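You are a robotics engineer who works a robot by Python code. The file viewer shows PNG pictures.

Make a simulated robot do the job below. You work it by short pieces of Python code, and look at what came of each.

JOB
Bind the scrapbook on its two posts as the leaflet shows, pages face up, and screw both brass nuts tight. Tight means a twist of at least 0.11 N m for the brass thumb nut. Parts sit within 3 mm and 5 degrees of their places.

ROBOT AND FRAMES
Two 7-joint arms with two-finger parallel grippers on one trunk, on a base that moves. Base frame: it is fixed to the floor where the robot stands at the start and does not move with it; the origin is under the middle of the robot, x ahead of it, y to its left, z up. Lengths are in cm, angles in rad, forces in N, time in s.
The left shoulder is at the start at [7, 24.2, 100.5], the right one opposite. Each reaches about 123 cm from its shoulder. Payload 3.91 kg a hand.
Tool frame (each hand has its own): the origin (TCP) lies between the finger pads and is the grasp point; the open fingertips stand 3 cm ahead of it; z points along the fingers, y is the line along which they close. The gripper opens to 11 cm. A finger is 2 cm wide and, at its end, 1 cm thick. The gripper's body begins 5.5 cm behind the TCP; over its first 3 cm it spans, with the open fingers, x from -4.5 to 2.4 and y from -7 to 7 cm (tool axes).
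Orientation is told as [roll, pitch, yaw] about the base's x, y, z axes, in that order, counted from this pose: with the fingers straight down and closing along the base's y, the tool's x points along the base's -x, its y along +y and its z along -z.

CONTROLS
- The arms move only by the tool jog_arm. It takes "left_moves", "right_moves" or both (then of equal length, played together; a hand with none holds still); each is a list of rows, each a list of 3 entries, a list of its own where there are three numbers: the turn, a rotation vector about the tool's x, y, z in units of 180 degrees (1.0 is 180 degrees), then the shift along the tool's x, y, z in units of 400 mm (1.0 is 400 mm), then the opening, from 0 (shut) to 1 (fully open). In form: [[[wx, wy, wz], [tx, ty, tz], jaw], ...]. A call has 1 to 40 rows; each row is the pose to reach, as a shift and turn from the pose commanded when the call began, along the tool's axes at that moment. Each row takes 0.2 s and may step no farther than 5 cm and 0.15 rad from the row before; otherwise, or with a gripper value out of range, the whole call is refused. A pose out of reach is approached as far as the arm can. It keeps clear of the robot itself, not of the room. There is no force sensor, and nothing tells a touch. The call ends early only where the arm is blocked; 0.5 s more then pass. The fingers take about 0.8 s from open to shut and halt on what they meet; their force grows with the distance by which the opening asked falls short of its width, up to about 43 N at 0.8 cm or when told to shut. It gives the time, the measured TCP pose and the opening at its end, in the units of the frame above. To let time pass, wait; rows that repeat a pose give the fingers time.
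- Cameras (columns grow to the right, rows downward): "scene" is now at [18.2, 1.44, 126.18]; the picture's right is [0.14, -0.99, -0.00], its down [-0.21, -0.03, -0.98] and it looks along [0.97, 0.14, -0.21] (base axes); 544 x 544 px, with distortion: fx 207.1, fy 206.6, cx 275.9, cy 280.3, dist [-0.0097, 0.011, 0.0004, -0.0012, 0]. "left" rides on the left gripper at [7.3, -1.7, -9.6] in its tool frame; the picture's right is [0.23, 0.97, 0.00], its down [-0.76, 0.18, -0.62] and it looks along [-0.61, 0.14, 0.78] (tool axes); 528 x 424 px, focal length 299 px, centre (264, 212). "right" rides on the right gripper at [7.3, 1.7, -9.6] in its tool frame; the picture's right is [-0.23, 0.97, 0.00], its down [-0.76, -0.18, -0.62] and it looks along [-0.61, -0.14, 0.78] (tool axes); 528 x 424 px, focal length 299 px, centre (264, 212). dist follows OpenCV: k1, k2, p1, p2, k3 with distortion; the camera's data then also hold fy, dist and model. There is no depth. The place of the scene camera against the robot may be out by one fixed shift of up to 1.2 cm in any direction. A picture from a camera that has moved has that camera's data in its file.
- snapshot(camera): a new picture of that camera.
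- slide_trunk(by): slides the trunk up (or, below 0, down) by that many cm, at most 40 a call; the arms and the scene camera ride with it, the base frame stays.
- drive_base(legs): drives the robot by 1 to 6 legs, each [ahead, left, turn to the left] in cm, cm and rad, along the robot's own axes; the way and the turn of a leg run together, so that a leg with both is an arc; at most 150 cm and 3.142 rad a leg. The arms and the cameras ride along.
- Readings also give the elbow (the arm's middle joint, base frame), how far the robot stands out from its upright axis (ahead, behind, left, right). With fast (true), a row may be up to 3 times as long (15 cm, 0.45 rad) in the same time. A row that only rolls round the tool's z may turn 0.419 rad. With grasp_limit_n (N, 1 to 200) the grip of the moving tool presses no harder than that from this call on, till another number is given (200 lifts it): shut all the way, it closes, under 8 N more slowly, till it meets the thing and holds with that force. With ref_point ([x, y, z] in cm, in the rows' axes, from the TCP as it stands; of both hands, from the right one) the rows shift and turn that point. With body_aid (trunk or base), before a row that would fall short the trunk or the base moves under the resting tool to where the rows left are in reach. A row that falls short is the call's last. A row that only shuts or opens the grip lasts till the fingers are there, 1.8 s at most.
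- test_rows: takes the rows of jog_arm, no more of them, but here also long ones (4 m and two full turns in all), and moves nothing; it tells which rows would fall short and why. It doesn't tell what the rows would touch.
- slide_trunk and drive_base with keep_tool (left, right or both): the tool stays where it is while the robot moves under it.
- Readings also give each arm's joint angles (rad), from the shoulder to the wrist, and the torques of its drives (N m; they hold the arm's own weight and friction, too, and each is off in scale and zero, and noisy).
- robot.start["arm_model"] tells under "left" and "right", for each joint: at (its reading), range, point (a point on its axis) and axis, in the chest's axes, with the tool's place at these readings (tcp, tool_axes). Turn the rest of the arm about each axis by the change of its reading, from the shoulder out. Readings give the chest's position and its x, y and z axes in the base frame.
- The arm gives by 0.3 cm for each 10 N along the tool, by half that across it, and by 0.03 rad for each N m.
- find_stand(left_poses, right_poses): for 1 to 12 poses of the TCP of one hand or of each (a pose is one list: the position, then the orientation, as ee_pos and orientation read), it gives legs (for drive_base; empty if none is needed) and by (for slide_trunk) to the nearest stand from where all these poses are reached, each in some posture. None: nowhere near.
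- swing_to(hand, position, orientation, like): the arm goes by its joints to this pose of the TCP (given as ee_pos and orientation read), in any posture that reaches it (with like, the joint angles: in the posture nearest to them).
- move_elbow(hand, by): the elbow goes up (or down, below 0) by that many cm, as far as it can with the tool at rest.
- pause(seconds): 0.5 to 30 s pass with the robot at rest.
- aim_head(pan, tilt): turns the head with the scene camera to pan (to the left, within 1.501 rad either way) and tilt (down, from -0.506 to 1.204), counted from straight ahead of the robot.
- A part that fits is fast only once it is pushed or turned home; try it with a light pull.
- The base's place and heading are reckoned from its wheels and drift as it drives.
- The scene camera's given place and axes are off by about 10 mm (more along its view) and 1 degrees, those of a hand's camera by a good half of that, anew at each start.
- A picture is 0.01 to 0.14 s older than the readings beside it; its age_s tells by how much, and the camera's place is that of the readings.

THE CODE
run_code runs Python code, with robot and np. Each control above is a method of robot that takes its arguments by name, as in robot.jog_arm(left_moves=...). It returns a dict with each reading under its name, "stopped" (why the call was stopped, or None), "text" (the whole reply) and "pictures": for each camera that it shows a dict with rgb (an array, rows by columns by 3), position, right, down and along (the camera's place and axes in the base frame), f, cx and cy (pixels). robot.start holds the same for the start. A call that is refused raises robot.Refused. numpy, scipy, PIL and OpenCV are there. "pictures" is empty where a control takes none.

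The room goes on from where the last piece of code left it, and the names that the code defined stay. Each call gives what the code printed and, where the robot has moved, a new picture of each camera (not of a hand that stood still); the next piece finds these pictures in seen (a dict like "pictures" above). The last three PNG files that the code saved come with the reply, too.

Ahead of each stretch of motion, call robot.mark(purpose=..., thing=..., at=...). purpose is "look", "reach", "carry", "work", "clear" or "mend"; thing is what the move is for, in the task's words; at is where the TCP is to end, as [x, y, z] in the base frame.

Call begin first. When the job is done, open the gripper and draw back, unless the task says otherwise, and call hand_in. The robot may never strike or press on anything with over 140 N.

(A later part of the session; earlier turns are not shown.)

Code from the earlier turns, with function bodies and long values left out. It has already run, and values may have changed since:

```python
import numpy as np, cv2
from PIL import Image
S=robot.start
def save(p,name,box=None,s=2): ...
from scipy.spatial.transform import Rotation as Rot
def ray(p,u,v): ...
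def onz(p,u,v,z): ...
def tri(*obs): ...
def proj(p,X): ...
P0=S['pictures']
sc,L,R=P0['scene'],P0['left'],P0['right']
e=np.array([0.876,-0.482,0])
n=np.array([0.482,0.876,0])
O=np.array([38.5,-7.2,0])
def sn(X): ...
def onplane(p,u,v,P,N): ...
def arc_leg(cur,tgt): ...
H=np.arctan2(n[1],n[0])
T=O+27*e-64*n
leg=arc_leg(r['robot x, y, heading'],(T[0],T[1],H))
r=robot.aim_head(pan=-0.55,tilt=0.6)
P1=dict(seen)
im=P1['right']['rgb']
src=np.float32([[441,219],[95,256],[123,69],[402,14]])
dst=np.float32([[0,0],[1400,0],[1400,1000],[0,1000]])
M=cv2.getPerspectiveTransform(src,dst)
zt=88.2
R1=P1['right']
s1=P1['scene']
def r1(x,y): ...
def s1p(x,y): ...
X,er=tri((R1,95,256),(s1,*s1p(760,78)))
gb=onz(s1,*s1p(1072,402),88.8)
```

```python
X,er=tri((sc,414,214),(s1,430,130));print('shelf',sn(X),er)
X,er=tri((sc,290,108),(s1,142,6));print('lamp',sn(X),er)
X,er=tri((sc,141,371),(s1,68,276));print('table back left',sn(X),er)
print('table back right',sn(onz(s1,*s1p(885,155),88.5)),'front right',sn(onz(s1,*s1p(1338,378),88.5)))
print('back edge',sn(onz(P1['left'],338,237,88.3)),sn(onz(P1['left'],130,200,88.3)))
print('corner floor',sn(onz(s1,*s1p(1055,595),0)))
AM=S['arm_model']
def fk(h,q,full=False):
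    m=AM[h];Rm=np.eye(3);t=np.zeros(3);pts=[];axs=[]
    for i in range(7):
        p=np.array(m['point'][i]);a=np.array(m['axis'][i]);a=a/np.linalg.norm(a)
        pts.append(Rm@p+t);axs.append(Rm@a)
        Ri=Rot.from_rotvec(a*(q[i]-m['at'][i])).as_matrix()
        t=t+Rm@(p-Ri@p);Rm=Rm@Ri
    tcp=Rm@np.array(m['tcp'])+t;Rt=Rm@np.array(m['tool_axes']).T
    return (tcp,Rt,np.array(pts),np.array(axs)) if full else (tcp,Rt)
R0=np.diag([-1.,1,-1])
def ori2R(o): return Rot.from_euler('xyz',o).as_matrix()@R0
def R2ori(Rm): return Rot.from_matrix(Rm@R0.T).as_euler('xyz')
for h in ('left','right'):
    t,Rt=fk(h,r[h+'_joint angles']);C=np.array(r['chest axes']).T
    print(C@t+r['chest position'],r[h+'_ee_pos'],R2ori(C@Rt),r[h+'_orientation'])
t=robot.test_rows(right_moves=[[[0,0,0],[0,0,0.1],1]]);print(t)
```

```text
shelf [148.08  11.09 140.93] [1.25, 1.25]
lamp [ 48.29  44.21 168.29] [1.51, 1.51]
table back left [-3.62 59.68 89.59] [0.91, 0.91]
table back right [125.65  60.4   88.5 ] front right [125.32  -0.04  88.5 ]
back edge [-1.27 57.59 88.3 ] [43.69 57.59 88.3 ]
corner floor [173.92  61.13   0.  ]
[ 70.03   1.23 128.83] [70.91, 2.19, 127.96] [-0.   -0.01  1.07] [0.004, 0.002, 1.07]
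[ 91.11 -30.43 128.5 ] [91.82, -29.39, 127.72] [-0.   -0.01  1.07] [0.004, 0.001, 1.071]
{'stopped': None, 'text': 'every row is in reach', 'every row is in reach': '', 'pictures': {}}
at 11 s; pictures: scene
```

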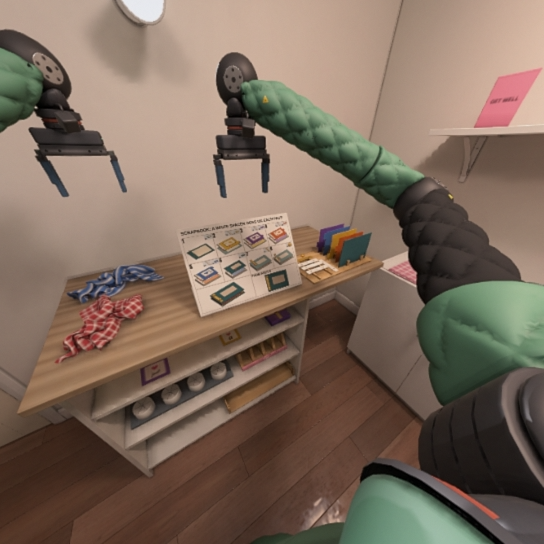

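```python
from scipy.optimize import least_squares
TB=np.stack([e/np.linalg.norm(e),n/np.linalg.norm(n),[0,0,1.]],1)   # table->base
def t2b(p): return TB@np.array(p,float)+O
def b2t(p): return TB.T@(np.array(p,float)-O)
def unit(v): v=np.array(v,float);return v/np.linalg.norm(v)
def frame(x=None,y=None,z=None):
    z=unit(z)
    if x is not None: x=unit(np.array(x)-z*(np.array(x)@z));y=np.cross(z,x)
    else: y=unit(np.array(y)-z*(np.array(y)@z));x=np.cross(y,z)
    return np.stack([x,y,z],1)
CT=np.array([[0,-1,0],[1,0,0],[0,0,1.]])  # chest axes in table frame
def ik(h,p,Rt,stand,q0,ez=None):
    rg=np.array(AM[h]['range']);st=np.array(stand,float)
    def f(q):
        t,Rq,pts,_=fk(h,q,True)
        res=[*(CT@t+st-p),*(20*Rot.from_matrix(CT@Rq@Rt.T).as_rotvec())]
        res.append(0.1*(pts[3][2]+st[2]-ez) if ez is not None else 0)
        return res
    s=least_squares(f,np.clip(q0,rg[:,0]+1e-3,rg[:,1]-1e-3),bounds=(rg[:,0],rg[:,1]),max_nfev=60)
    pts=fk(h,s.x,True)[2]@CT.T+st
    return s.x,np.linalg.norm(s.fun[:6]),pts
def leafdist(P):
    # distance from points to the leaflet sheet
    P=np.atleast_2d(P);a=np.array([38.4,7.2,88.5]);U=np.array([40.,-2.2,0]);V=np.array([0.6,13.,27.3])
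    u=np.clip((P-a)@U/(U@U),0,1);v=np.clip((P-a)@V/(V@V),0,1)
    return np.linalg.norm(P-a-u[:,None]*U-v[:,None]*V,axis=1)
def armclear(pts,p):
    k=np.linspace(0,1,25)[:,None]
    fa=pts[3]+k*(pts[5]-pts[3]);hd=pts[5]+k*(p-pts[5])
    Q=np.vstack([fa,hd[:12]])
    lo,hi=np.array([101,8,88]),np.array([122,23,103])
    rk=np.linalg.norm(np.maximum(0,np.maximum(lo-Q,Q-hi)),axis=1).min()
    return round(leafdist(Q).min(),1),round(rk,1)
ang=np.radians(-23);ub=np.array([np.cos(ang),np.sin(ang),0]);vb=np.array([-np.sin(ang),np.cos(ang),0]);Z=np.array([0,0,1.])
def poses(phi,sg,th=np.radians(16)):
    c,s_=np.cos(phi),np.sin(phi);out={}
    for nm,nn in (('pick8',8),('pick22',22)):
        out[nm]=(np.array([103,nn,100.5]),frame(x=sg*np.array([s_,0,c]),z=[c,0,-s_]))
    u=ub*np.cos(th)+Z*np.sin(th)
    out['place']=(np.array([59,46.5,90.5])+14.5*u+5*vb,frame(x=sg*(-s_*u+c*vb),z=-(c*u+s_*vb)))
    return out
rng=np.random.default_rng(0)
for stand in ([75,-48,140],):
  for phi in (40,):
    for sg in (1,-1):
      for nm,(p,Rt) in poses(np.radians(phi),sg).items():
        for ez in (115,130,145):
          sols=[]
          for k in range(8):
            q0=np.array([1.2,0.9,-1.2,1.7,rng.uniform(-2.8,2.8),rng.choice([-1.2,1.2]),rng.uniform(-2.8,2.8)])
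            q,er,pts=ik('right',p,Rt,stand,q0,ez)
            if er<0.3 and not any(np.abs(q-x).max()<0.3 for x in sols):
                sols.append(q);print(sg,nm,ez,q,'elb',pts[3].round(),'wr',pts[5].round(),armclear(pts,p))
```

```text
1 pick8 115 [ 0.04 -0.4   0.04  2.1   1.83  1.72  1.  ] elb [ 78. -36.  91.] wr [ 88.   8. 113.] (np.float64(12.3), np.float64(7.2))
1 pick8 130 [ 1.47  0.73 -2.06  2.11  1.12 -2.01 -0.1 ] elb [133.  -0. 135.] wr [ 88.   8. 113.] (np.float64(12.3), np.float64(7.2))
1 pick8 130 [ 0.04 -0.4   0.04  2.1   1.83  1.72  1.  ] elb [ 78. -36.  91.] wr [ 88.   8. 113.] (np.float64(12.3), np.float64(7.2))
1 pick8 145 [ 1.72  0.58 -2.38  2.1   1.29 -1.76 -0.  ] elb [127.   4. 145.] wr [ 88.   8. 113.] (np.float64(12.3), np.float64(7.2))
1 pick8 145 [ 0.05 -0.4   0.04  2.1  -1.31 -1.72 -2.14] elb [ 78. -36.  91.] wr [ 88.   8. 113.] (np.float64(12.3), np.float64(7.2))
1 pick22 115 [ 0.3  -0.4   0.15  1.8   1.82  1.69  1.06] elb [ 79. -23.  94.] wr [ 88.  22. 113.] (np.float64(7.8), np.float64(7.2))
1 pick22 130 [ 1.4   0.67 -1.89  1.8   1.02 -2.01 -0.39] elb [130.   2. 132.] wr [ 88.  22. 113.] (np.float64(10.7), np.float64(7.2))
1 pick22 130 [ 0.31 -0.4   0.16  1.8   1.82  1.69  1.06] elb [ 79. -23.  94.] wr [ 89.  22. 113.] (np.float64(7.8), np.float64(7.2))
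1 pick22 130 [ 1.4   0.67 -1.89  1.8  -2.12  2.01  2.75] elb [130.   2. 132.] wr [ 88.  22. 113.] (np.float64(10.7), np.float64(7.2))
1 pick22 145 [ 1.71  0.51 -2.34  1.8   1.3  -1.71 -0.25] elb [123.   6. 145.] wr [ 88.  22. 113.] (np.float64(10.7), np.float64(7.2))
1 pick22 145 [ 1.71  0.51 -2.34  1.8  -1.84  1.71  2.89] elb [123.   6. 145.] wr [ 88.  22. 113.] (np.float64(10.7), np.float64(7.2))
1 pick22 145 [ 0.31 -0.4   0.16  1.79  1.82  1.69  1.06] elb [ 79. -23.  94.] wr [ 89.  22. 113.] (np.float64(7.8), np.float64(7.2))
1 place 115 [ 1.27  0.11 -2.17  0.47 -2.86 -1.47  2.79] elb [102.   9. 123.] wr [91. 52. 98.] (np.float64(20.2), np.float64(10.7))
1 place 115 [ 1.05  0.14 -1.16  0.49 -0.72  1.5  -0.11] elb [103.   6. 115.] wr [91. 51. 98.] (np.float64(21.2), np.float64(6.0))
1 place 130 [ 1.15  0.16 -1.62  0.5   2.86 -1.44  2.93] elb [104.   7. 119.] wr [91. 51. 99.] (np.float64(21.7), np.float64(8.1))
1 place 130 [ 1.35  0.06 -2.57  0.51  0.67  1.48 -0.44] elb [100.  10. 126.] wr [91. 51. 99.] (np.float64(19.2), np.float64(12.9))
1 place 130 [ 1.35  0.06 -2.57  0.51 -2.47 -1.48  2.7 ] elb [100.  10. 126.] wr [91. 51. 99.] (np.float64(19.2), np.float64(12.9))
1 place 145 [ 1.16  0.17 -1.63  0.51  2.86 -1.43  2.94] elb [104.   7. 119.] wr [91. 51. 99.] (np.float64(21.8), np.float64(8.3))
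-1 pick8 115 [ 0.04 -0.4   0.04  2.1   1.83  1.72 -2.14] elb [ 78. -36.  91.] wr [ 88.   8. 113.] (np.float64(12.3), np.float64(7.2))
-1 pick8 130 [ 1.47  0.73 -2.06  2.1  -2.02  2.01 -0.1 ] elb [133.  -0. 135.] wr [ 88.   8. 113.] (np.float64(12.3), np.float64(7.2))
-1 pick8 130 [ 0.05 -0.4   0.04  2.1  -1.31 -1.72  1.  ] elb [ 78. -36.  91.] wr [ 88.   8. 113.] (np.float64(12.3), np.float64(7.2))
-1 pick8 130 [ 0.05 -0.4   0.04  2.1   1.83  1.72 -2.14] elb [ 78. -36.  91.] wr [ 88.   8. 113.] (np.float64(12.3), np.float64(7.2))
-1 pick8 145 [ 0.05 -0.4   0.04  2.1  -1.31 -1.72  1.  ] elb [ 78. -36.  91.] wr [ 88.   8. 113.] (np.float64(12.3), np.float64(7.2))
-1 pick8 145 [ 0.05 -0.4   0.04  2.1   1.83  1.72 -2.14] elb [ 78. -36.  91.] wr [ 88.   8. 113.] (np.float64(12.3), np.float64(7.2))
-1 pick22 115 [ 0.3  -0.4   0.15  1.8  -1.32 -1.69  1.06] elb [ 79. -23.  94.] wr [ 88.  22. 113.] (np.float64(7.8), np.float64(7.2))
-1 pick22 130 [ 0.31 -0.4   0.16  1.8  -1.32 -1.69  1.06] elb [ 79. -23.  94.] wr [ 88.  22. 113.] (np.float64(7.8), np.float64(7.2))
-1 pick22 130 [ 1.4   0.67 -1.89  1.8  -2.12  2.01 -0.39] elb [130.   2. 132.] wr [ 88.  22. 113.] (np.float64(10.7), np.float64(7.2))
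-1 pick22 130 [ 1.4   0.67 -1.89  1.8   1.02 -2.01  2.75] elb [130.   2. 132.] wr [ 88.  22. 113.] (np.float64(10.7), np.float64(7.2))
-1 pick22 145 [ 1.71  0.51 -2.34  1.8  -1.84  1.71 -0.25] elb [123.   6. 145.] wr [ 88.  22. 113.] (np.float64(10.7), np.float64(7.2))
-1 pick22 145 [ 0.31 -0.4   0.16  1.79 -1.32 -1.69  1.06] elb [ 79. -23.  94.] wr [ 89.  22. 113.] (np.float64(7.8), np.float64(7.2))
-1 pick22 145 [ 1.71  0.51 -2.34  1.8   1.3  -1.71  2.89] elb [123.   6. 145.] wr [ 88.  22. 113.] (np.float64(10.7), np.float64(7.2))
-1 place 115 [ 1.08  0.15 -1.31  0.49 -0.58  1.48  3.  ] elb [104.   6. 116.] wr [91. 51. 98.] (np.float64(21.4), np.float64(6.6))
-1 place 115 [ 1.05  0.14 -1.17  0.5   2.42 -1.5  -0.11] elb [103.   6. 115.] wr [91. 51. 99.] (np.float64(21.2), np.float64(6.0))
-1 place 115 [ 1.27  0.11 -2.17  0.47 -2.86 -1.47 -0.35] elb [102.   9. 123.] wr [91. 52. 98.] (np.float64(20.2), np.float64(10.8))
-1 place 130 [ 1.35  0.06 -2.57  0.51  0.67  1.48  2.7 ] elb [100.  10. 126.] wr [91. 51. 99.] (np.float64(19.3), np.float64(12.9))
-1 place 130 [ 1.35  0.06 -2.57  0.51 -2.47 -1.48 -0.44] elb [100.  10. 126.] wr [91. 51. 99.] (np.float64(19.3), np.float64(12.9))
-1 place 130 [ 1.15  0.17 -1.62  0.5   2.86 -1.44 -0.21] elb [104.   7. 119.] wr [91. 51. 99.] (np.float64(21.7), np.float64(8.1))
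-1 place 145 [ 1.16  0.17 -1.63  0.51  2.86 -1.43 -0.2 ] elb [105.   7. 119.] wr [91. 51. 99.] (np.float64(21.8), np.float64(8.3))
at 11 s; pictures: none, as the robot has not moved
```

```python
def margin(h,q):
    rg=np.array(AM[h]['range']);return np.minimum(q-rg[:,0],rg[:,1]-q)
def best(h,p,Rt,stand,q0):
    out=[]
    for ez in np.arange(stand[2]-35,stand[2]+16,5):
        q,er,pts=ik(h,p,Rt,stand,q0,ez)
        if er<0.3: out.append((margin(h,q).min(),q,pts))
    if not out: return None
    return max(out,key=lambda a:a[0])
for stand in ([65,-40,135],[65,-40,146],[75,-40,146],[55,-40,146]):
  for phi in (30,40):
    ps=poses(np.radians(phi),1)
    for nm,q0 in (('pick8',[1.5,.6,-2.1,2,-2,1.9,2.8]),('pick22',[1.5,.6,-2.1,1.8,-2,1.9,2.8]),('place',[1.2,.3,-1.8,.8,0,1.5,-.3])):
        b=best('right',*ps[nm],stand,np.array(q0))
        print(stand,phi,nm,None if b is None else (round(b[0],2),b[1],b[2][3].round(),armclear(b[2],ps[nm][0])))
```

```text
[65, -40, 135] 30 pick8 None
[65, -40, 135] 30 pick22 (np.float64(0.05), array([ 1.85,  0.65, -2.49,  2.02, -1.92,  1.83,  2.95]), array([120.,   9., 145.]), (np.float64(9.8), np.float64(7.4)))
[65, -40, 135] 30 place (np.float64(0.97), array([ 1.1 ,  0.61, -1.49,  1.2 , -0.39,  1.04, -0.07]), array([117.,   8., 115.]), (np.float64(28.5), np.float64(5.6)))
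[65, -40, 135] 40 pick8 (np.float64(0.0), array([ 1.6 ,  0.99, -2.18,  2.34, -2.1 ,  2.01,  3.  ]), array([133.,  -2., 134.]), (np.float64(12.4), np.float64(7.1)))
[65, -40, 135] 40 pick22 (np.float64(0.16), array([ 1.74,  0.82, -2.28,  2.05, -2.  ,  1.84,  2.85]), array([127.,   5., 140.]), (np.float64(10.7), np.float64(7.2)))
[65, -40, 135] 40 place (np.float64(0.77), array([ 1.26,  0.53, -1.78,  1.08, -0.15,  1.24, -0.21]), array([113.,  12., 120.]), (np.float64(27.7), np.float64(9.7)))
[65, -40, 146] 30 pick8 None
[65, -40, 146] 30 pick22 (np.float64(0.06), array([ 1.49,  0.74, -2.23,  1.9 , -2.16,  1.94,  2.9 ]), array([123.,   8., 141.]), (np.float64(9.8), np.float64(7.4)))
[65, -40, 146] 30 place (np.float64(0.9), array([ 1.02,  0.51, -1.52,  1.  , -0.36,  1.11, -0.23]), array([112.,   8., 121.]), (np.float64(25.8), np.float64(8.6)))
[65, -40, 146] 40 pick8 (np.float64(0.02), array([ 1.3 ,  0.96, -2.06,  2.2 , -2.28,  1.99,  2.98]), array([132.,  -2., 136.]), (np.float64(12.3), np.float64(7.2)))
[65, -40, 146] 40 pick22 (np.float64(0.15), array([ 1.48,  0.81, -2.16,  1.93, -2.16,  1.83,  2.85]), array([126.,   5., 141.]), (np.float64(10.7), np.float64(7.2)))
[65, -40, 146] 40 place (np.float64(0.68), array([ 1.18,  0.41, -1.89,  0.84, -0.05,  1.32, -0.38]), array([107.,  13., 126.]), (np.float64(24.2), np.float64(12.8)))
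[75, -40, 146] 30 pick8 None
[75, -40, 146] 30 pick22 (np.float64(0.0), array([ 1.45,  0.58, -2.17,  1.87, -2.05,  2.01,  3.  ]), array([126.,  12., 139.]), (np.float64(9.8), np.float64(7.4)))
[75, -40, 146] 30 place (np.float64(0.8), array([ 1.05,  0.4 , -1.59,  0.99, -0.31,  1.  , -0.22]), array([117.,  11., 121.]), (np.float64(28.4), np.float64(9.3)))
[75, -40, 146] 40 pick8 None
[75, -40, 146] 40 pick22 (np.float64(0.04), array([ 1.36,  0.69, -2.  ,  1.91, -2.12,  1.97,  2.92]), array([131.,   9., 136.]), (np.float64(10.7), np.float64(7.2)))
[75, -40, 146] 40 place (np.float64(0.72), array([ 1.06,  0.32, -1.59,  0.83, -0.33,  1.25, -0.23]), array([112.,  12., 121.]), (np.float64(27.2), np.float64(10.2)))
[55, -40, 146] 30 pick8 (np.float64(0.04), array([ 1.47,  1.03, -2.32,  2.15, -2.37,  1.97,  2.94]), array([124.,  -4., 141.]), (np.float64(10.1), np.float64(7.4)))
[55, -40, 146] 30 pick22 (np.float64(0.13), array([ 1.63,  0.82, -2.44,  1.89, -2.2 ,  1.78,  2.85]), array([117.,   5., 146.]), (np.float64(9.8), np.float64(7.4)))
[55, -40, 146] 30 place (np.float64(0.79), array([ 1.13,  0.59, -1.78,  0.96, -0.11,  1.2 , -0.38]), array([106.,   8., 126.]), (np.float64(22.3), np.float64(11.1)))
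[55, -40, 146] 40 pick8 (np.float64(0.15), array([ 1.44,  1.12, -2.22,  2.19, -2.37,  1.84,  2.86]), array([126.,  -8., 141.]), (np.float64(12.3), np.float64(7.2)))
[55, -40, 146] 40 pick22 (np.float64(0.23), array([ 1.46,  0.98, -2.13,  1.92, -2.28,  1.77,  2.7 ]), array([122.,  -2., 141.]), (np.float64(10.7), np.float64(7.2)))
[55, -40, 146] 40 place (np.float64(0.57), array([ 1.16,  0.49, -1.86,  0.8 , -0.09,  1.44, -0.39]), array([102.,  11., 126.]), (np.float64(20.3), np.float64(12.9)))
at 11 s; pictures: none, as the robot has not moved
```

```python
def rep(r):
    for h in ('left','right'):
        print(h,'tcp',b2t(r[h+'_ee_pos']),'q',np.array(r[h+'_joint angles']),'elb',b2t(r[h+'_elbow']).round(1),'w',r[h+'_grip_width'])
    x,y,hd=r['robot x, y, heading']
    print('base',b2t([x,y,0])[:2],round(hd-H,3),'chest',b2t(r['chest position']),'t',r['clock'],'stopped',r['stopped'],[l for l in r['text'].split('\n') if 'short' in l or 'block' in l])
T=t2b([57,-40,0])
leg=arc_leg(r['robot x, y, heading'],(T[0],T[1],H));print(leg)
robot.mark(purpose="reach",thing="scrapbook pages in the rack",at=list(t2b([87,30.6,127.8])))
r=robot.drive_base(legs=[leg]);rep(r)
r=robot.slide_trunk(by=26,keep_tool='both');rep(r)
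r=robot.aim_head(pan=-0.35,tilt=0.9);rep(r)
```

```text
[24.546927674041466, -29.425221002762306, 0.000777846392010062]
left tcp [ 52.77  48.41 127.98] q [ 1.69  0.34 -1.17  1.3   1.55 -2.02  0.98] elb [ 17.5  18.9 126. ] w 10.97
right tcp [ 86.59  30.94 127.88] q [ 1.72  0.92 -1.19  1.85 -1.34  2.01 -2.15] elb [122.1   2.4 125.1] w 11.03
base [ 56.96 -39.38] 0.006 chest [ 57.09 -38.3  118.6 ] t 15.1 stopped None []
left tcp [ 52.86  48.49 127.74] q [ 1.42  0.42 -1.27  1.47  1.4  -1.78  1.  ] elb [ 13.4  17.4 137.7] w 10.97
right tcp [ 86.69  31.18 127.67] q [ 1.42  1.02 -1.32  2.   -1.6   1.71 -2.17] elb [125.5  -1.1 140.6] w 11.03
base [ 56.94 -39.4 ] 0.006 chest [ 57.3  -38.15 144.3 ] t 19.3 stopped None []
left tcp [ 52.86  48.49 127.77] q [ 1.42  0.42 -1.27  1.47  1.4  -1.78  1.  ] elb [ 13.4  17.4 137.7] w 10.97
right tcp [ 86.68  31.18 127.7 ] q [ 1.42  1.02 -1.32  2.   -1.6   1.71 -2.17] elb [125.5  -1.1 140.6] w 11.03
base [ 56.94 -39.4 ] 0.006 chest [ 57.3  -38.14 144.31] t 20.5 stopped None []
at 21 s; pictures: scene, right, left
```

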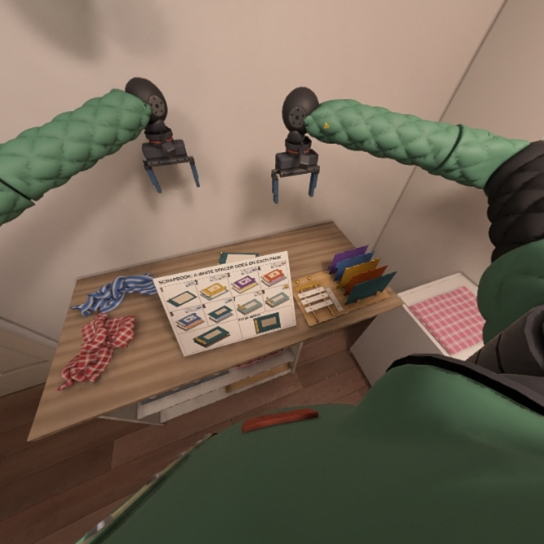

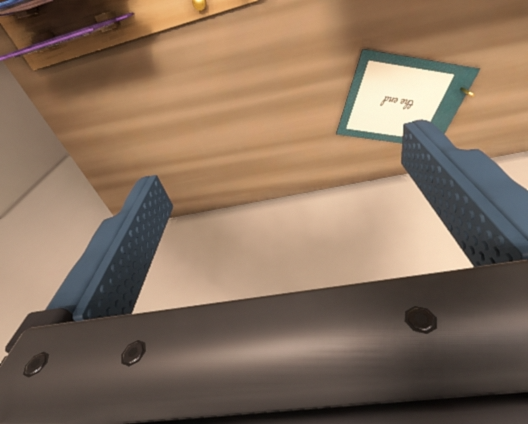

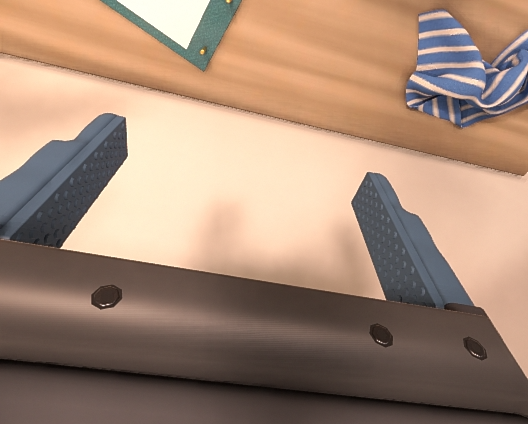

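```python
def tp(p):
    q=dict(p);q['position']=b2t(p['position'])
    for k in ('right','down','along'): q[k]=TB.T@np.array(p[k])
    return q
def grid(p,name,box,s,step=10,pts=None,gamma=1):
    rgb=p['rgb'] if isinstance(p,dict) else p
    if gamma!=1: rgb=(255*(rgb/255.)**gamma).astype(np.uint8)
    x0,y0,x1,y1=box
    im=np.array(Image.fromarray(rgb).crop(box).resize((int((x1-x0)*s),int((y1-y0)*s)),Image.BICUBIC))
    for x in range(-(-x0//step)*step,x1,step):
        X=int((x-x0+.5)*s);cv2.line(im,(X,0),(X,8),(255,255,0),1);cv2.putText(im,str(x),(X-12,20),0,0.4,(0,0,0),2);cv2.putText(im,str(x),(X-12,20),0,0.4,(255,255,0),1)
        for y in range(-(-y0//step)*step,y1,step): cv2.circle(im,(X,int((y-y0+.5)*s)),1,(0,255,255),-1)
    for y in range(-(-y0//step)*step,y1,step):
        Y=int((y-y0+.5)*s);cv2.line(im,(0,Y),(8,Y),(255,255,0),1);cv2.putText(im,str(y),(10,Y+4),0,0.4,(0,0,0),2);cv2.putText(im,str(y),(10,Y+4),0,0.4,(255,255,0),1)
    if pts is not None:
        for u,v in np.atleast_2d(pts): cv2.drawMarker(im,(int((u-x0+.5)*s),int((v-y0+.5)*s)),(255,0,0),cv2.MARKER_CROSS,9,1)
    Image.fromarray(im).save(name)
P2={k:tp(v) for k,v in seen.items()};r2=r
grid(P2['right'],'a.png',(325,35,495,155),7)
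grid(P2['right'],'b.png',(0,0,270,80),5)
grid(P2['left'],'c.png',(150,0,260,80),10)
```

```text
at 21 s; pictures: a.png, b.png, c.png
```

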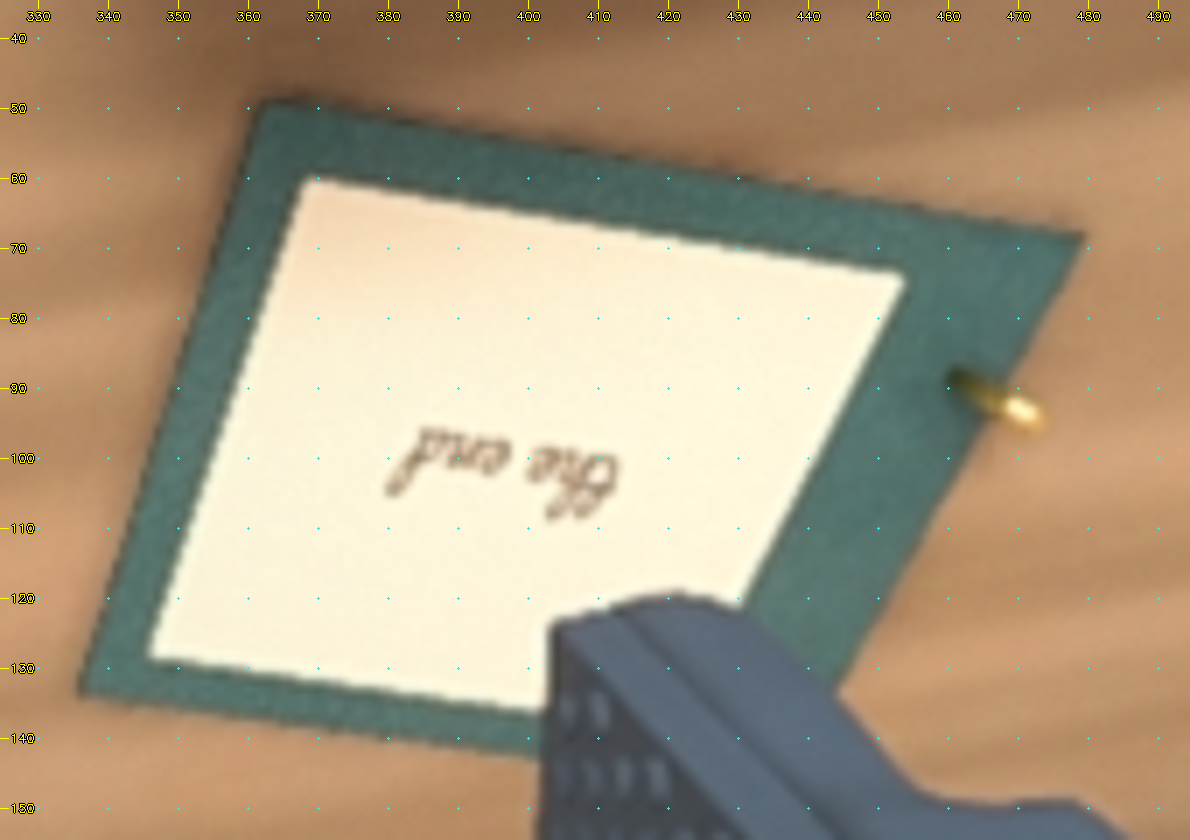

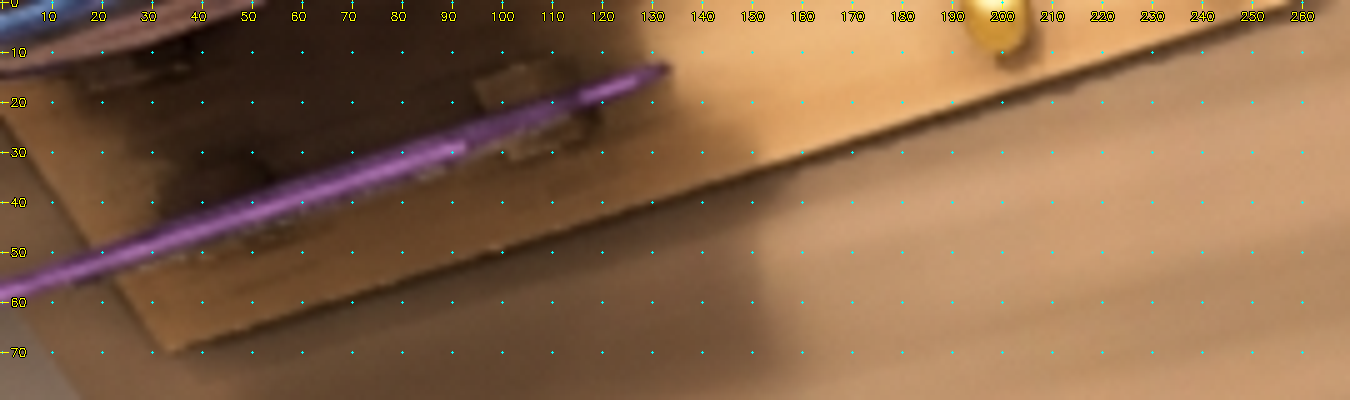

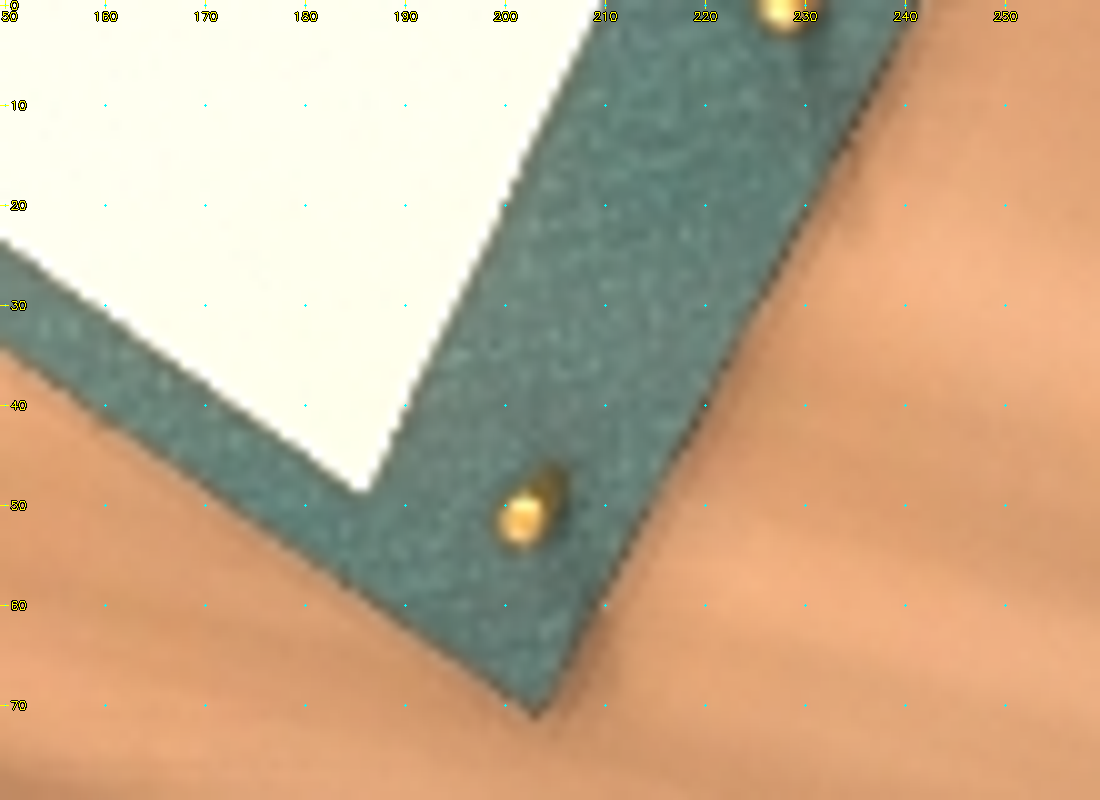

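```python
grid(P2['scene'],'a.png',(285,235,410,335),10)
grid(P2['right'],'b.png',(0,160,200,340),5,gamma=0.6)
grid(P2['right'],'c.png',(380,105,528,280),5,gamma=0.6)
```

```text
at 21 s; pictures: a.png, b.png, c.png
```

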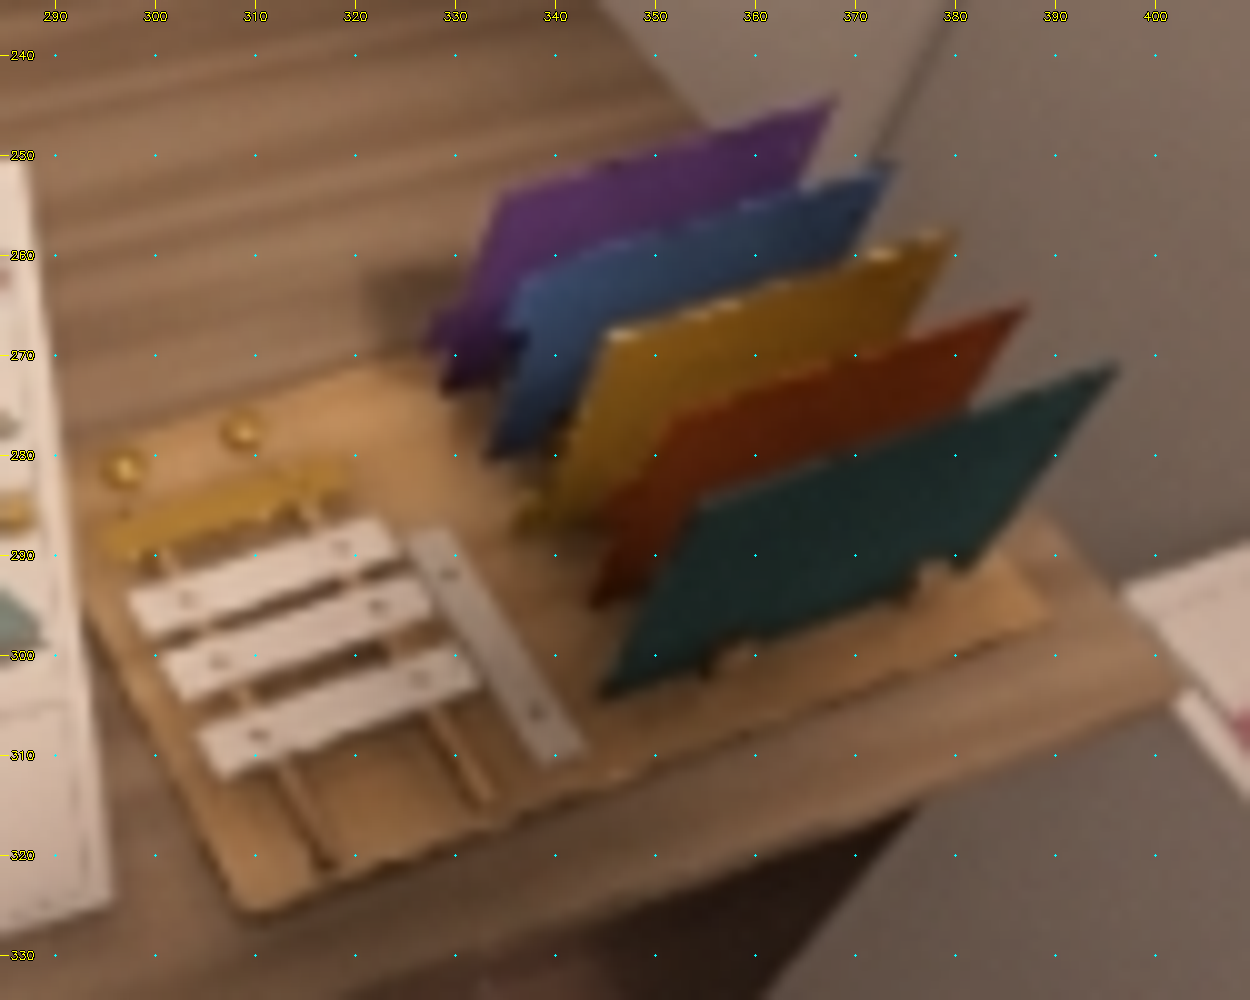

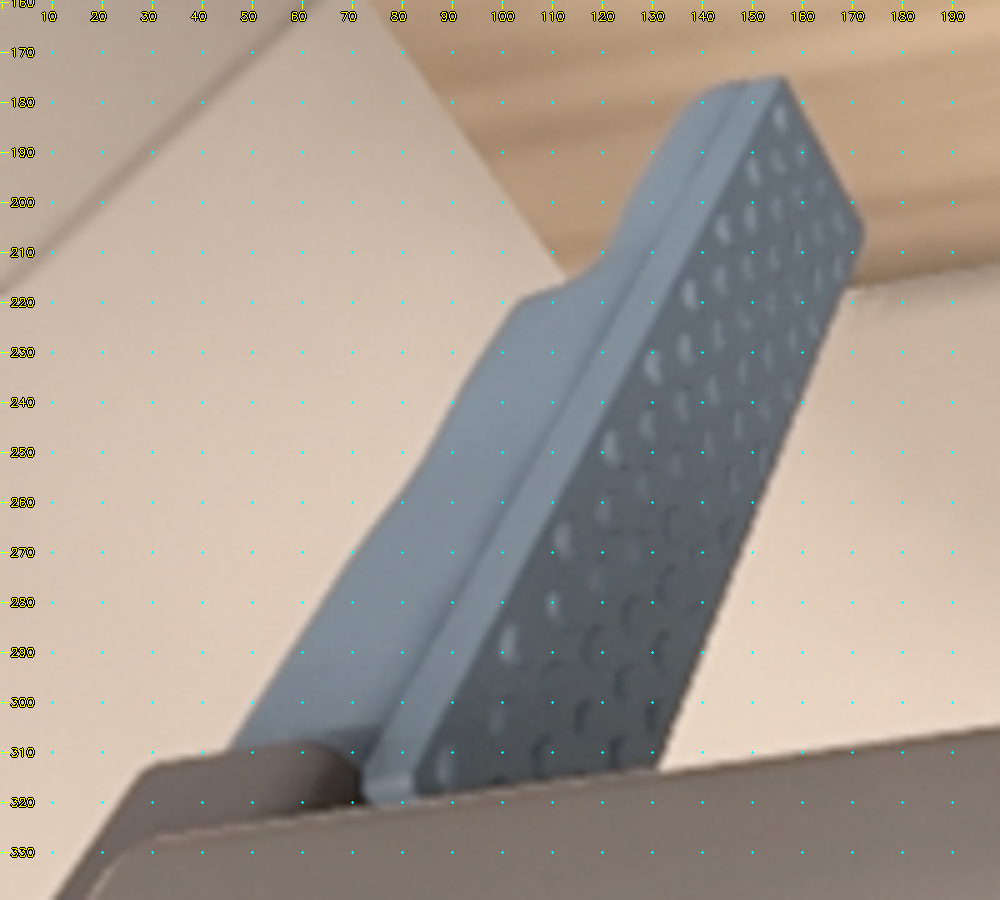

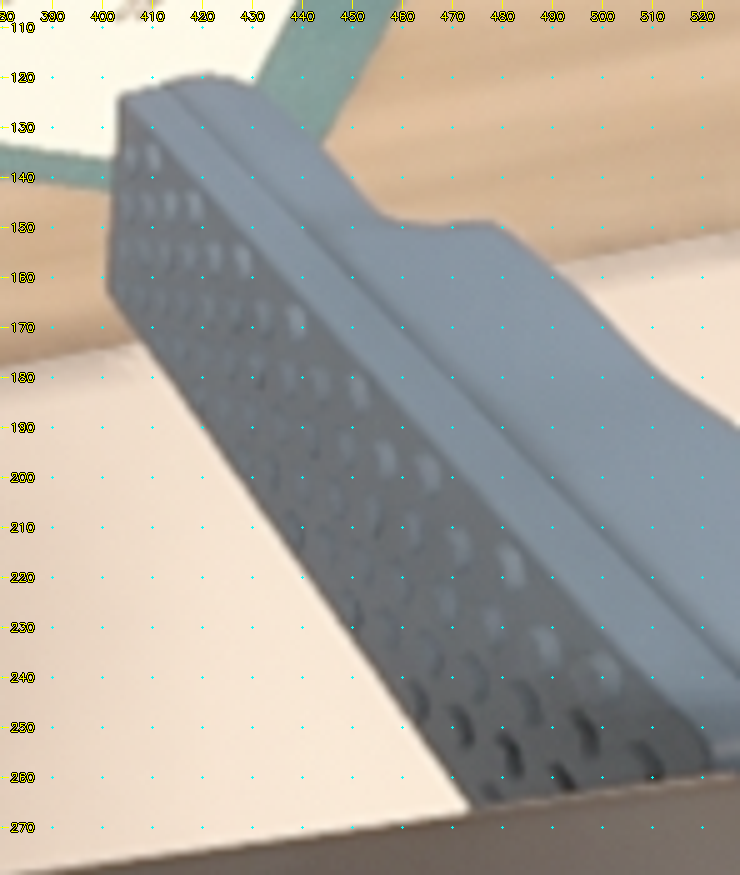

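```python
def toolpose(r,h): return b2t(r[h+'_ee_pos']),TB.T@ori2R(r[h+'_orientation'])
def camR(p): return np.stack([p['right'],p['down'],p['along']],1)
NOM={}
for h in ('left','right'):
    acc=[]
    for rr,PP in ((S,P0),(r2,seen)):
        p,Rt=toolpose(rr,h);c=tp(PP[h])
        acc.append((Rt.T@(c['position']-p),Rt.T@camR(c)))
        print(h,acc[-1][0],acc[-1][1].T.round(4).tolist())
    NOM[h]=(np.mean([a[0] for a in acc],0),Rot.from_matrix([a[1] for a in acc]).mean().as_matrix())
def mkcam(pos,Rc,rgb=None): return dict(position=pos,right=Rc[:,0],down=Rc[:,1],along=Rc[:,2],f=299.3,cx=263.5,cy=211.5,rgb=rgb)
for h in ('right','left'):
    print(proj(mkcam(*NOM[h]),[[1,-5.5,3],[-1,-5.5,3],[1,5.5,3],[-1,5.5,3]]))
grid(P2['left'],'a.png',(0,100,160,260),6,gamma=0.6)
grid(P2['left'],'b.png',(335,160,495,320),6,gamma=0.6)
Rr,Ll,Sc=P2['right'],P2['left'],P2['scene']
print(tri((Rr,472.5,94),(Ll,227.3,-0.5)))
print(tri((Rr,93,29),(Sc,334.5,253.5)),tri((Rr,32,70),(Sc,358,263.5)))
for u,v in [(361.5,48.5),(480,68),(335.5,134),(461,88.5)]: print(onz(Rr,u,v,88.5))
for u,v in [(203,71.3),(204.3,48),(60,60),(520,173)]: print(onz(Ll,u,v,88.5))
```

```text
left [ 7.28 -1.62 -9.55] [[0.228, 0.9737, 0.0003], [-0.762, 0.1787, -0.6223], [-0.606, 0.1416, 0.7828]]
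left [ 7.13 -1.76 -9.66] [[0.2273, 0.9739, 0.0017], [-0.7618, 0.1789, -0.6227], [-0.6067, 0.1402, 0.7826]]
right [ 7.28  1.8  -9.61] [[-0.2273, 0.9738, 0.0009], [-0.762, -0.1772, -0.623], [-0.6065, -0.1423, 0.7823]]
right [ 7.26  1.69 -9.6 ] [[-0.2286, 0.9735, 0.0024], [-0.7596, -0.1768, -0.6259], [-0.6089, -0.1449, 0.7798]]
[[149.37 174.46]
 [166.66 205.91]
 [380.   125.57]
 [379.64 164.63]]
[[146.7  124.63]
 [147.07 163.88]
 [378.03 174.03]
 [360.67 205.67]]
(array([58.3 , 44.57, 91.96]), [0.3, 0.3])
(array([102.83,  24.28, 103.06]), [0.36, 0.36]) (array([122.61,  27.4 ,  87.05]), [0.27, 0.27])
[73.15 35.38 88.5 ]
[55.79 42.01 88.5 ]
[77.84 47.81 88.5 ]
[58.05 44.55 88.5 ]
[60.91 54.78 88.5 ]
[61.07 51.58 88.5 ]
[81.73 58.16 88.5 ]
[ 0.47 58.77 88.5 ]
at 21 s; pictures: a.png, b.png
```

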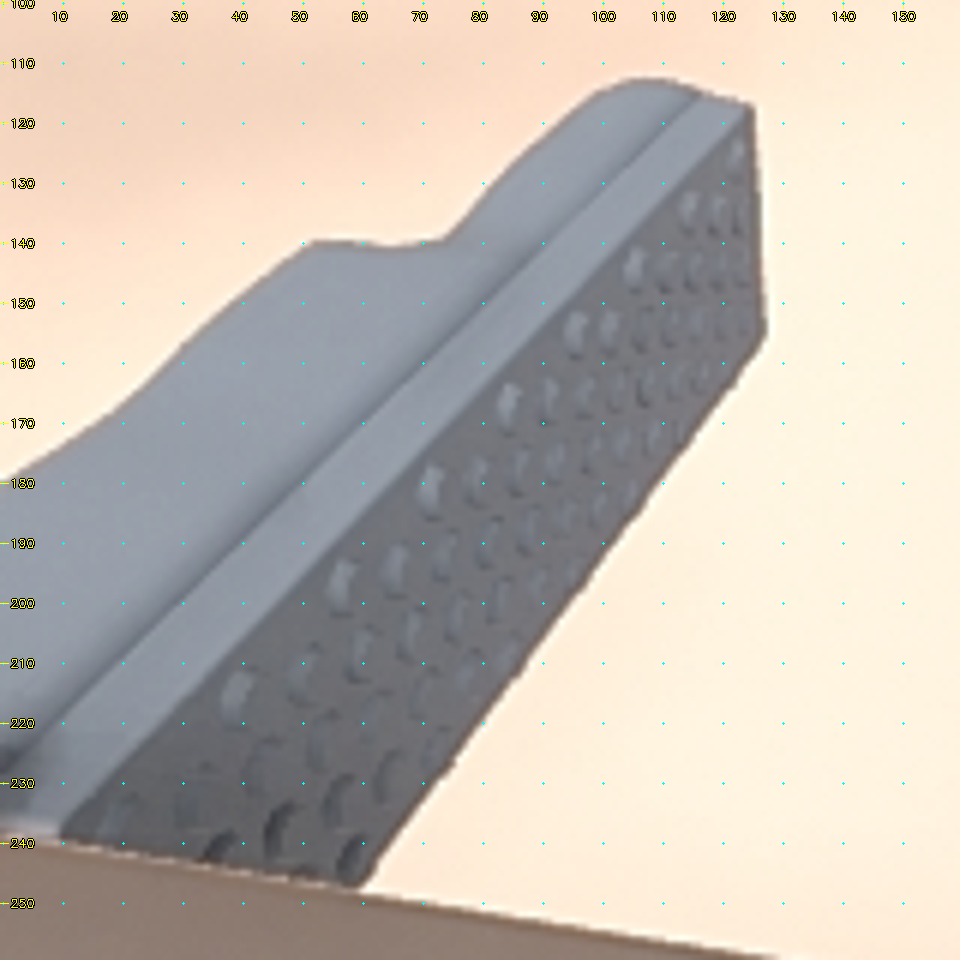

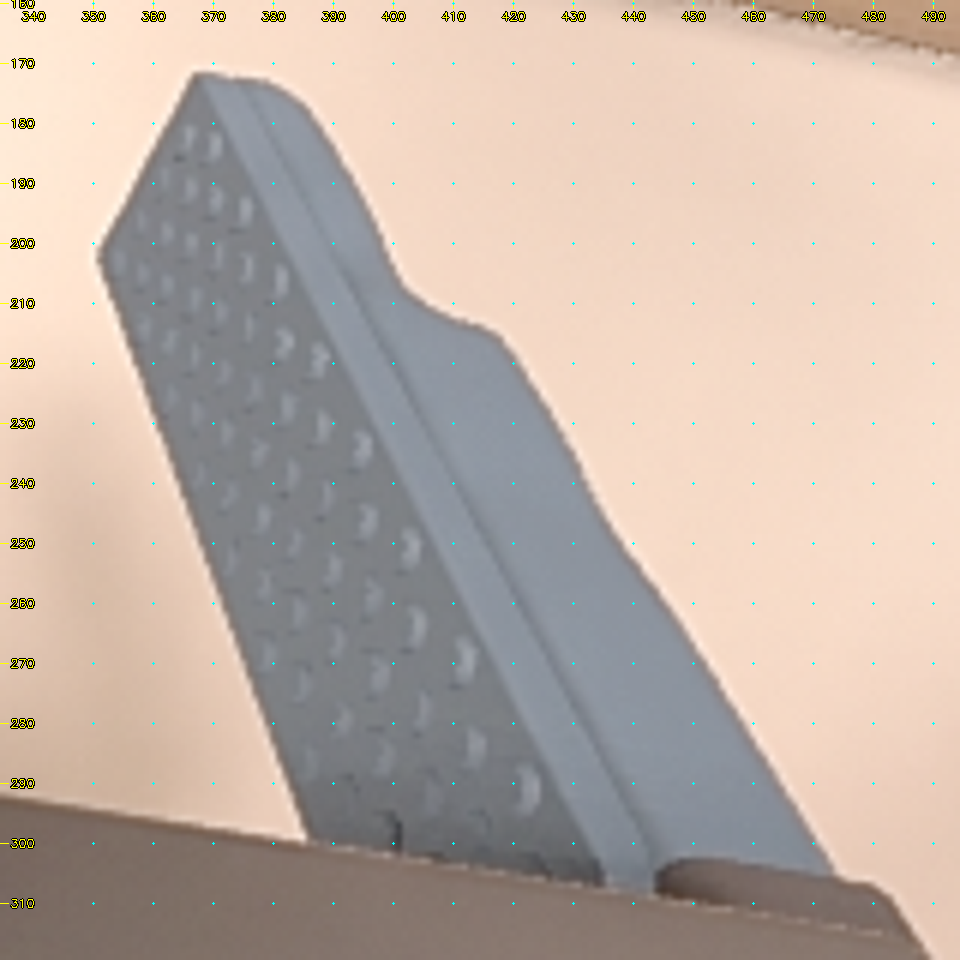

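```python
from scipy.interpolate import PchipInterpolator
from scipy.spatial.transform import RotationSpline, Slerp
E,N=np.array([1.,0,0]),np.array([0,1.,0])
CMD={h:[*toolpose(r,h),1.0] for h in ('left','right')}
LOG=[]
def dense(h,wps,start=None):
    st=start or CMD[h]
    Pp=[st[0]]+[np.array(w[0],float) for w in wps];Rs=[st[1]]+[w[1] for w in wps];J=[st[2]]
    for w in wps: J.append(w[2] if len(w)>2 and w[2] is not None else J[-1])
    d=[max(np.linalg.norm(Pp[i+1]-Pp[i])/4.5,Rot.from_matrix(Rs[i].T@Rs[i+1]).magnitude()/0.14,0.02) for i in range(len(wps))]
    t=np.r_[0,np.cumsum(d)];tt=np.linspace(0,t[-1],600)
    pos=PchipInterpolator(t,np.array(Pp))(tt);rot=Slerp(t,Rot.from_matrix(Rs))(tt);jaw=np.interp(tt,t,J)
    return pos,rot,jaw
def sample(h,wps,step=4.0,rstep=0.135,nrows=None,start=None,endslow=True):
    pos,rot,jaw=dense(h,wps,start)
    c=np.r_[0,np.cumsum(np.maximum(np.maximum(np.linalg.norm(np.diff(pos,axis=0),axis=1)/step,(rot[:-1].inv()*rot[1:]).magnitude()/rstep),1e-6))]
    def prof(k):
        w=np.ones(k)
        if k>=4:
            w[0]=0.55
            if endslow: w[-1]=0.35;w[-2]=0.7
        return w
    k=1
    while prof(k).sum()<c[-1]-1e-9: k+=1
    k=max(k,nrows or 0);w=prof(k);a=np.cumsum(w)/w.sum()*c[-1]
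    ii=np.interp(a,c,np.arange(len(c)));sl=Slerp(np.arange(len(c)),rot)
    return [(np.array([np.interp(i,np.arange(len(c)),pos[:,j]) for j in range(3)]),sl(min(i,len(c)-1)).as_matrix(),float(np.interp(i,np.arange(len(c)),jaw))) for i in ii]
def rows(h,seq):
    p0,Rr0,_=CMD[h]
    return [[(Rot.from_matrix(Rr0.T@Rq).as_rotvec()/np.pi).tolist(),(Rr0.T@(p-p0)/40).tolist(),float(np.clip(j,0,1))] for p,Rq,j in seq]
def plan(step=4.0,rstep=0.135,nrows=None,**hw):
    k=max([len(sample(h,w,step,rstep,nrows)) for h,w in hw.items()])
    return {h:sample(h,w,step,rstep,k) for h,w in hw.items()}
def test(pl): return robot.test_rows(**{h+'_moves':rows(h,s) for h,s in pl.items()})['text']
def run(pl,**kw):
    global r
    r=robot.jog_arm(**{h+'_moves':rows(h,s) for h,s in pl.items()},**kw)
    for h,s in pl.items():
        CMD[h]=[s[-1][0].copy(),s[-1][1].copy(),s[-1][2]]
        p,Rt=toolpose(r,h)
        print(h,'rows',len(s),'tcp',p,'err',p-CMD[h][0],'rot',(1000*Rot.from_matrix(Rt@CMD[h][1].T).as_rotvec()).round(),'q',np.array(r[h+'_joint angles']),'elb',b2t(r[h+'_elbow']).round(),'w',r[h+'_grip_width'])
    print('chest',b2t(r['chest position']),'t',r['clock'],'stopped',r['stopped'],[l for l in r['text'].split('\n') if 'short' in l or 'block' in l])
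    return r
def mark(purpose,thing,at): robot.mark(purpose=purpose,thing=thing,at=[float(x) for x in t2b(at)])
def down(xdir): return frame(x=xdir,z=-Z)
def hdir(deg): return np.array([np.cos(np.radians(deg)),np.sin(np.radians(deg)),0])
def simarm(h,seq,q=None,show=3):
    # least-change prediction of the arm along a path
    q=np.array(r[h+'_joint angles']) if q is None else q;st=b2t(r['chest position'])+[0,1.2,-0.8]
    for i,(p,Rt,_) in enumerate(seq):
        rg=np.array(AM[h]['range']);qp=q.copy()
        def f(x):
            t,Rq=fk(h,x);return [*(CT@t+st-p),*(20*Rot.from_matrix(CT@Rq@Rt.T).as_rotvec()),*(0.2*(x-qp))]
        s=least_squares(f,np.clip(q,rg[:,0]+1e-3,rg[:,1]-1e-3),bounds=(rg[:,0],rg[:,1]),max_nfev=30);q=s.x
        pts=fk(h,q,True)[2]@CT.T+st
        if i%show==0 or i==len(seq)-1: print(i,p.round(1),'res',round(np.linalg.norm(s.fun[:6]),2),q,'elb',pts[3].round(),'wr',pts[5].round(),[float(a) for a in armclear(pts,p)])
    return q
a=np.radians(43)
RL=frame(x=[np.cos(a),0,np.sin(a)],z=[np.sin(a),0,-np.cos(a)])
pL=np.array([47.4,47.7,112.7])-RL@np.array([7.3,-1.7,-9.6]);print(pL)
pl=plan(left=[(pL,RL,1)],right=[([93,24,120],down(-E),1)])
print(len(pl['left']),test(pl))
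simarm('left',pl['left']);simarm('right',pl['right'])
```

```text
[ 48.61  46.   100.7 ]
15 every row is in reach
0 [ 52.7  48.4 126.7] res 0.0 [ 1.39  0.43 -1.27  1.47  1.42 -1.78  1.06] elb [ 13.  19. 136.] wr [ 52.  49. 146.] [27.9, 64.5]
3 [ 51.8  47.8 120.7] res 0.0 [ 1.27  0.47 -1.21  1.45  1.49 -1.7   1.34] elb [ 12.  17. 131.] wr [ 48.  50. 139.] [24.5, 63.7]
6 [ 50.8  47.3 114.7] res 0.0 [ 1.15  0.5  -1.15  1.45  1.54 -1.57  1.6 ] elb [ 10.  15. 126.] wr [ 44.  50. 132.] [21.5, 63.3]
9 [ 49.9  46.7 108.8] res 0.0 [ 1.03  0.54 -1.09  1.45  1.58 -1.41  1.84] elb [  8.  11. 121.] wr [ 40.  49. 125.] [19.3, 63.4]
12 [ 48.9  46.2 102.8] res 0.0 [ 0.9   0.57 -1.03  1.46  1.59 -1.22  2.07] elb [  6.   7. 116.] wr [ 37.  47. 117.] [18.2, 63.7]
14 [ 48.6  46.  100.7] res 0.0 [ 0.85  0.58 -1.01  1.46  1.59 -1.15  2.15] elb [  6.   6. 115.] wr [ 36.  46. 115.] [18.2, 63.9]
0 [ 86.9  30.9 127.4] res 0.0 [ 1.4   1.02 -1.32  2.01 -1.59  1.7  -2.12] elb [126.  -0. 140.] wr [ 87.  31. 146.] [26.6, 37.7]
3 [ 88.3  29.3 125.7] res 0.0 [ 1.38  1.07 -1.33  2.04 -1.61  1.68 -1.77] elb [127.  -2. 139.] wr [ 88.  29. 145.] [25.0, 35.9]
6 [ 89.7  27.7 124. ] res 0.0 [ 1.35  1.11 -1.33  2.08 -1.63  1.66 -1.44] elb [128.  -4. 139.] wr [ 90.  28. 143.] [23.5, 33.6]
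9 [ 91.1  26.1 122.3] res 0.0 [ 1.32  1.15 -1.34  2.11 -1.65  1.63 -1.1 ] elb [129.  -6. 139.] wr [ 91.  26. 141.] [22.2, 31.3]
12 [ 92.5  24.6 120.6] res 0.0 [ 1.29  1.19 -1.34  2.13 -1.67  1.6  -0.76] elb [130.  -8. 138.] wr [ 93.  25. 140.] [21.3, 29.2]
14 [ 93.  24. 120.] res 0.0 [ 1.28  1.21 -1.34  2.14 -1.67  1.59 -0.65] elb [131.  -9. 138.] wr [ 93.  24. 139.] [21.0, 28.5]
at 21 s; pictures: scene
```

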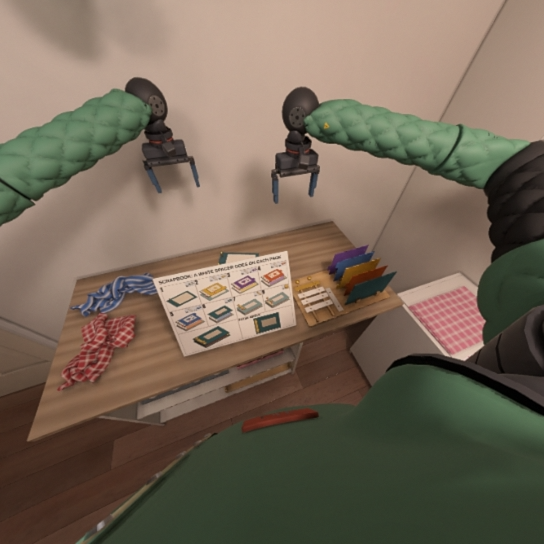

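```python
VIEWS={}
def snap(name,hs=('left','right'),k=1):
    out={}
    for h in hs:
        ims=[];
        for i in range(k):
            rr=robot.snapshot(camera=h);ims.append(rr['pictures'][h]['rgb'].astype(float))
        c=tp(rr['pictures'][h]);Rt2=camR(c)@NOM0[h][1].T;p2=c['position']-Rt2@NOM0[h][0]
        p,Rt=toolpose(rr if h+'_ee_pos' in rr else r,h)
        out[h]=dict(rgb=np.mean(ims,0).round().astype(np.uint8),p=(p+p2)/2,R=Rot.from_matrix([Rt,Rt2]).mean().as_matrix(),cmd=[np.copy(x) for x in CMD[h]],w=r[h+'_grip_width'],h=h,raw=(p,Rt,p2,Rt2))
        VIEWS[name+'_'+h[0]]=out[h]
    return out
def nomR(sg):
    al=unit([-0.6065,-0.142*sg,0.7823]);ri=unit([-0.228*sg,0.9737,0]);return np.stack([ri,np.cross(al,ri),al],1)
NOM0={'left':(np.array([7.27,-1.70,-9.6]),nomR(-1)),'right':(np.array([7.27,1.70,-9.6]),nomR(1))}
CAL={h:(NOM0[h][0].copy(),NOM0[h][1].copy()) for h in NOM0}
def cam(v):
    if isinstance(v,str): v=VIEWS[v]
    t,Rc=CAL[v['h']];return mkcam(v['p']+v['R']@t,v['R']@Rc,v['rgb'])
snap('v0',k=4)
Rm=Slerp([0,1],Rot.from_matrix([CMD['left'][1],RL]))(0.55).as_matrix()
pl=plan(left=[([51,45.5,112],Rm,1)],right=[([91,22,120],down(-E),1)])
mark("reach","yellow page",[91,22,120])
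run(pl);V=snap('v1',k=4)
for h in V: print(V[h]['raw'][0]-V[h]['raw'][2])
```

```text
left rows 14 tcp [ 50.93  45.46 112.38] err [-0.07 -0.04  0.38] rot [-2.  0. -3.] q [ 1.11  0.52 -1.13  1.48  1.54 -1.51  1.68] elb [  8.  11. 124.] w 10.97
right rows 14 tcp [ 90.93  21.97 120.22] err [-0.07 -0.03  0.22] rot [-2. -7.  2.] q [ 1.27  1.2  -1.33  2.2  -1.69  1.6  -0.59] elb [130. -10. 139.] w 11.03
chest [ 57.35 -38.17 144.62] t 24.4 stopped None []
[ 0.07 -0.08  0.19]
[-0.04  0.05 -0.13]
at 24 s; pictures: scene, right, left
```

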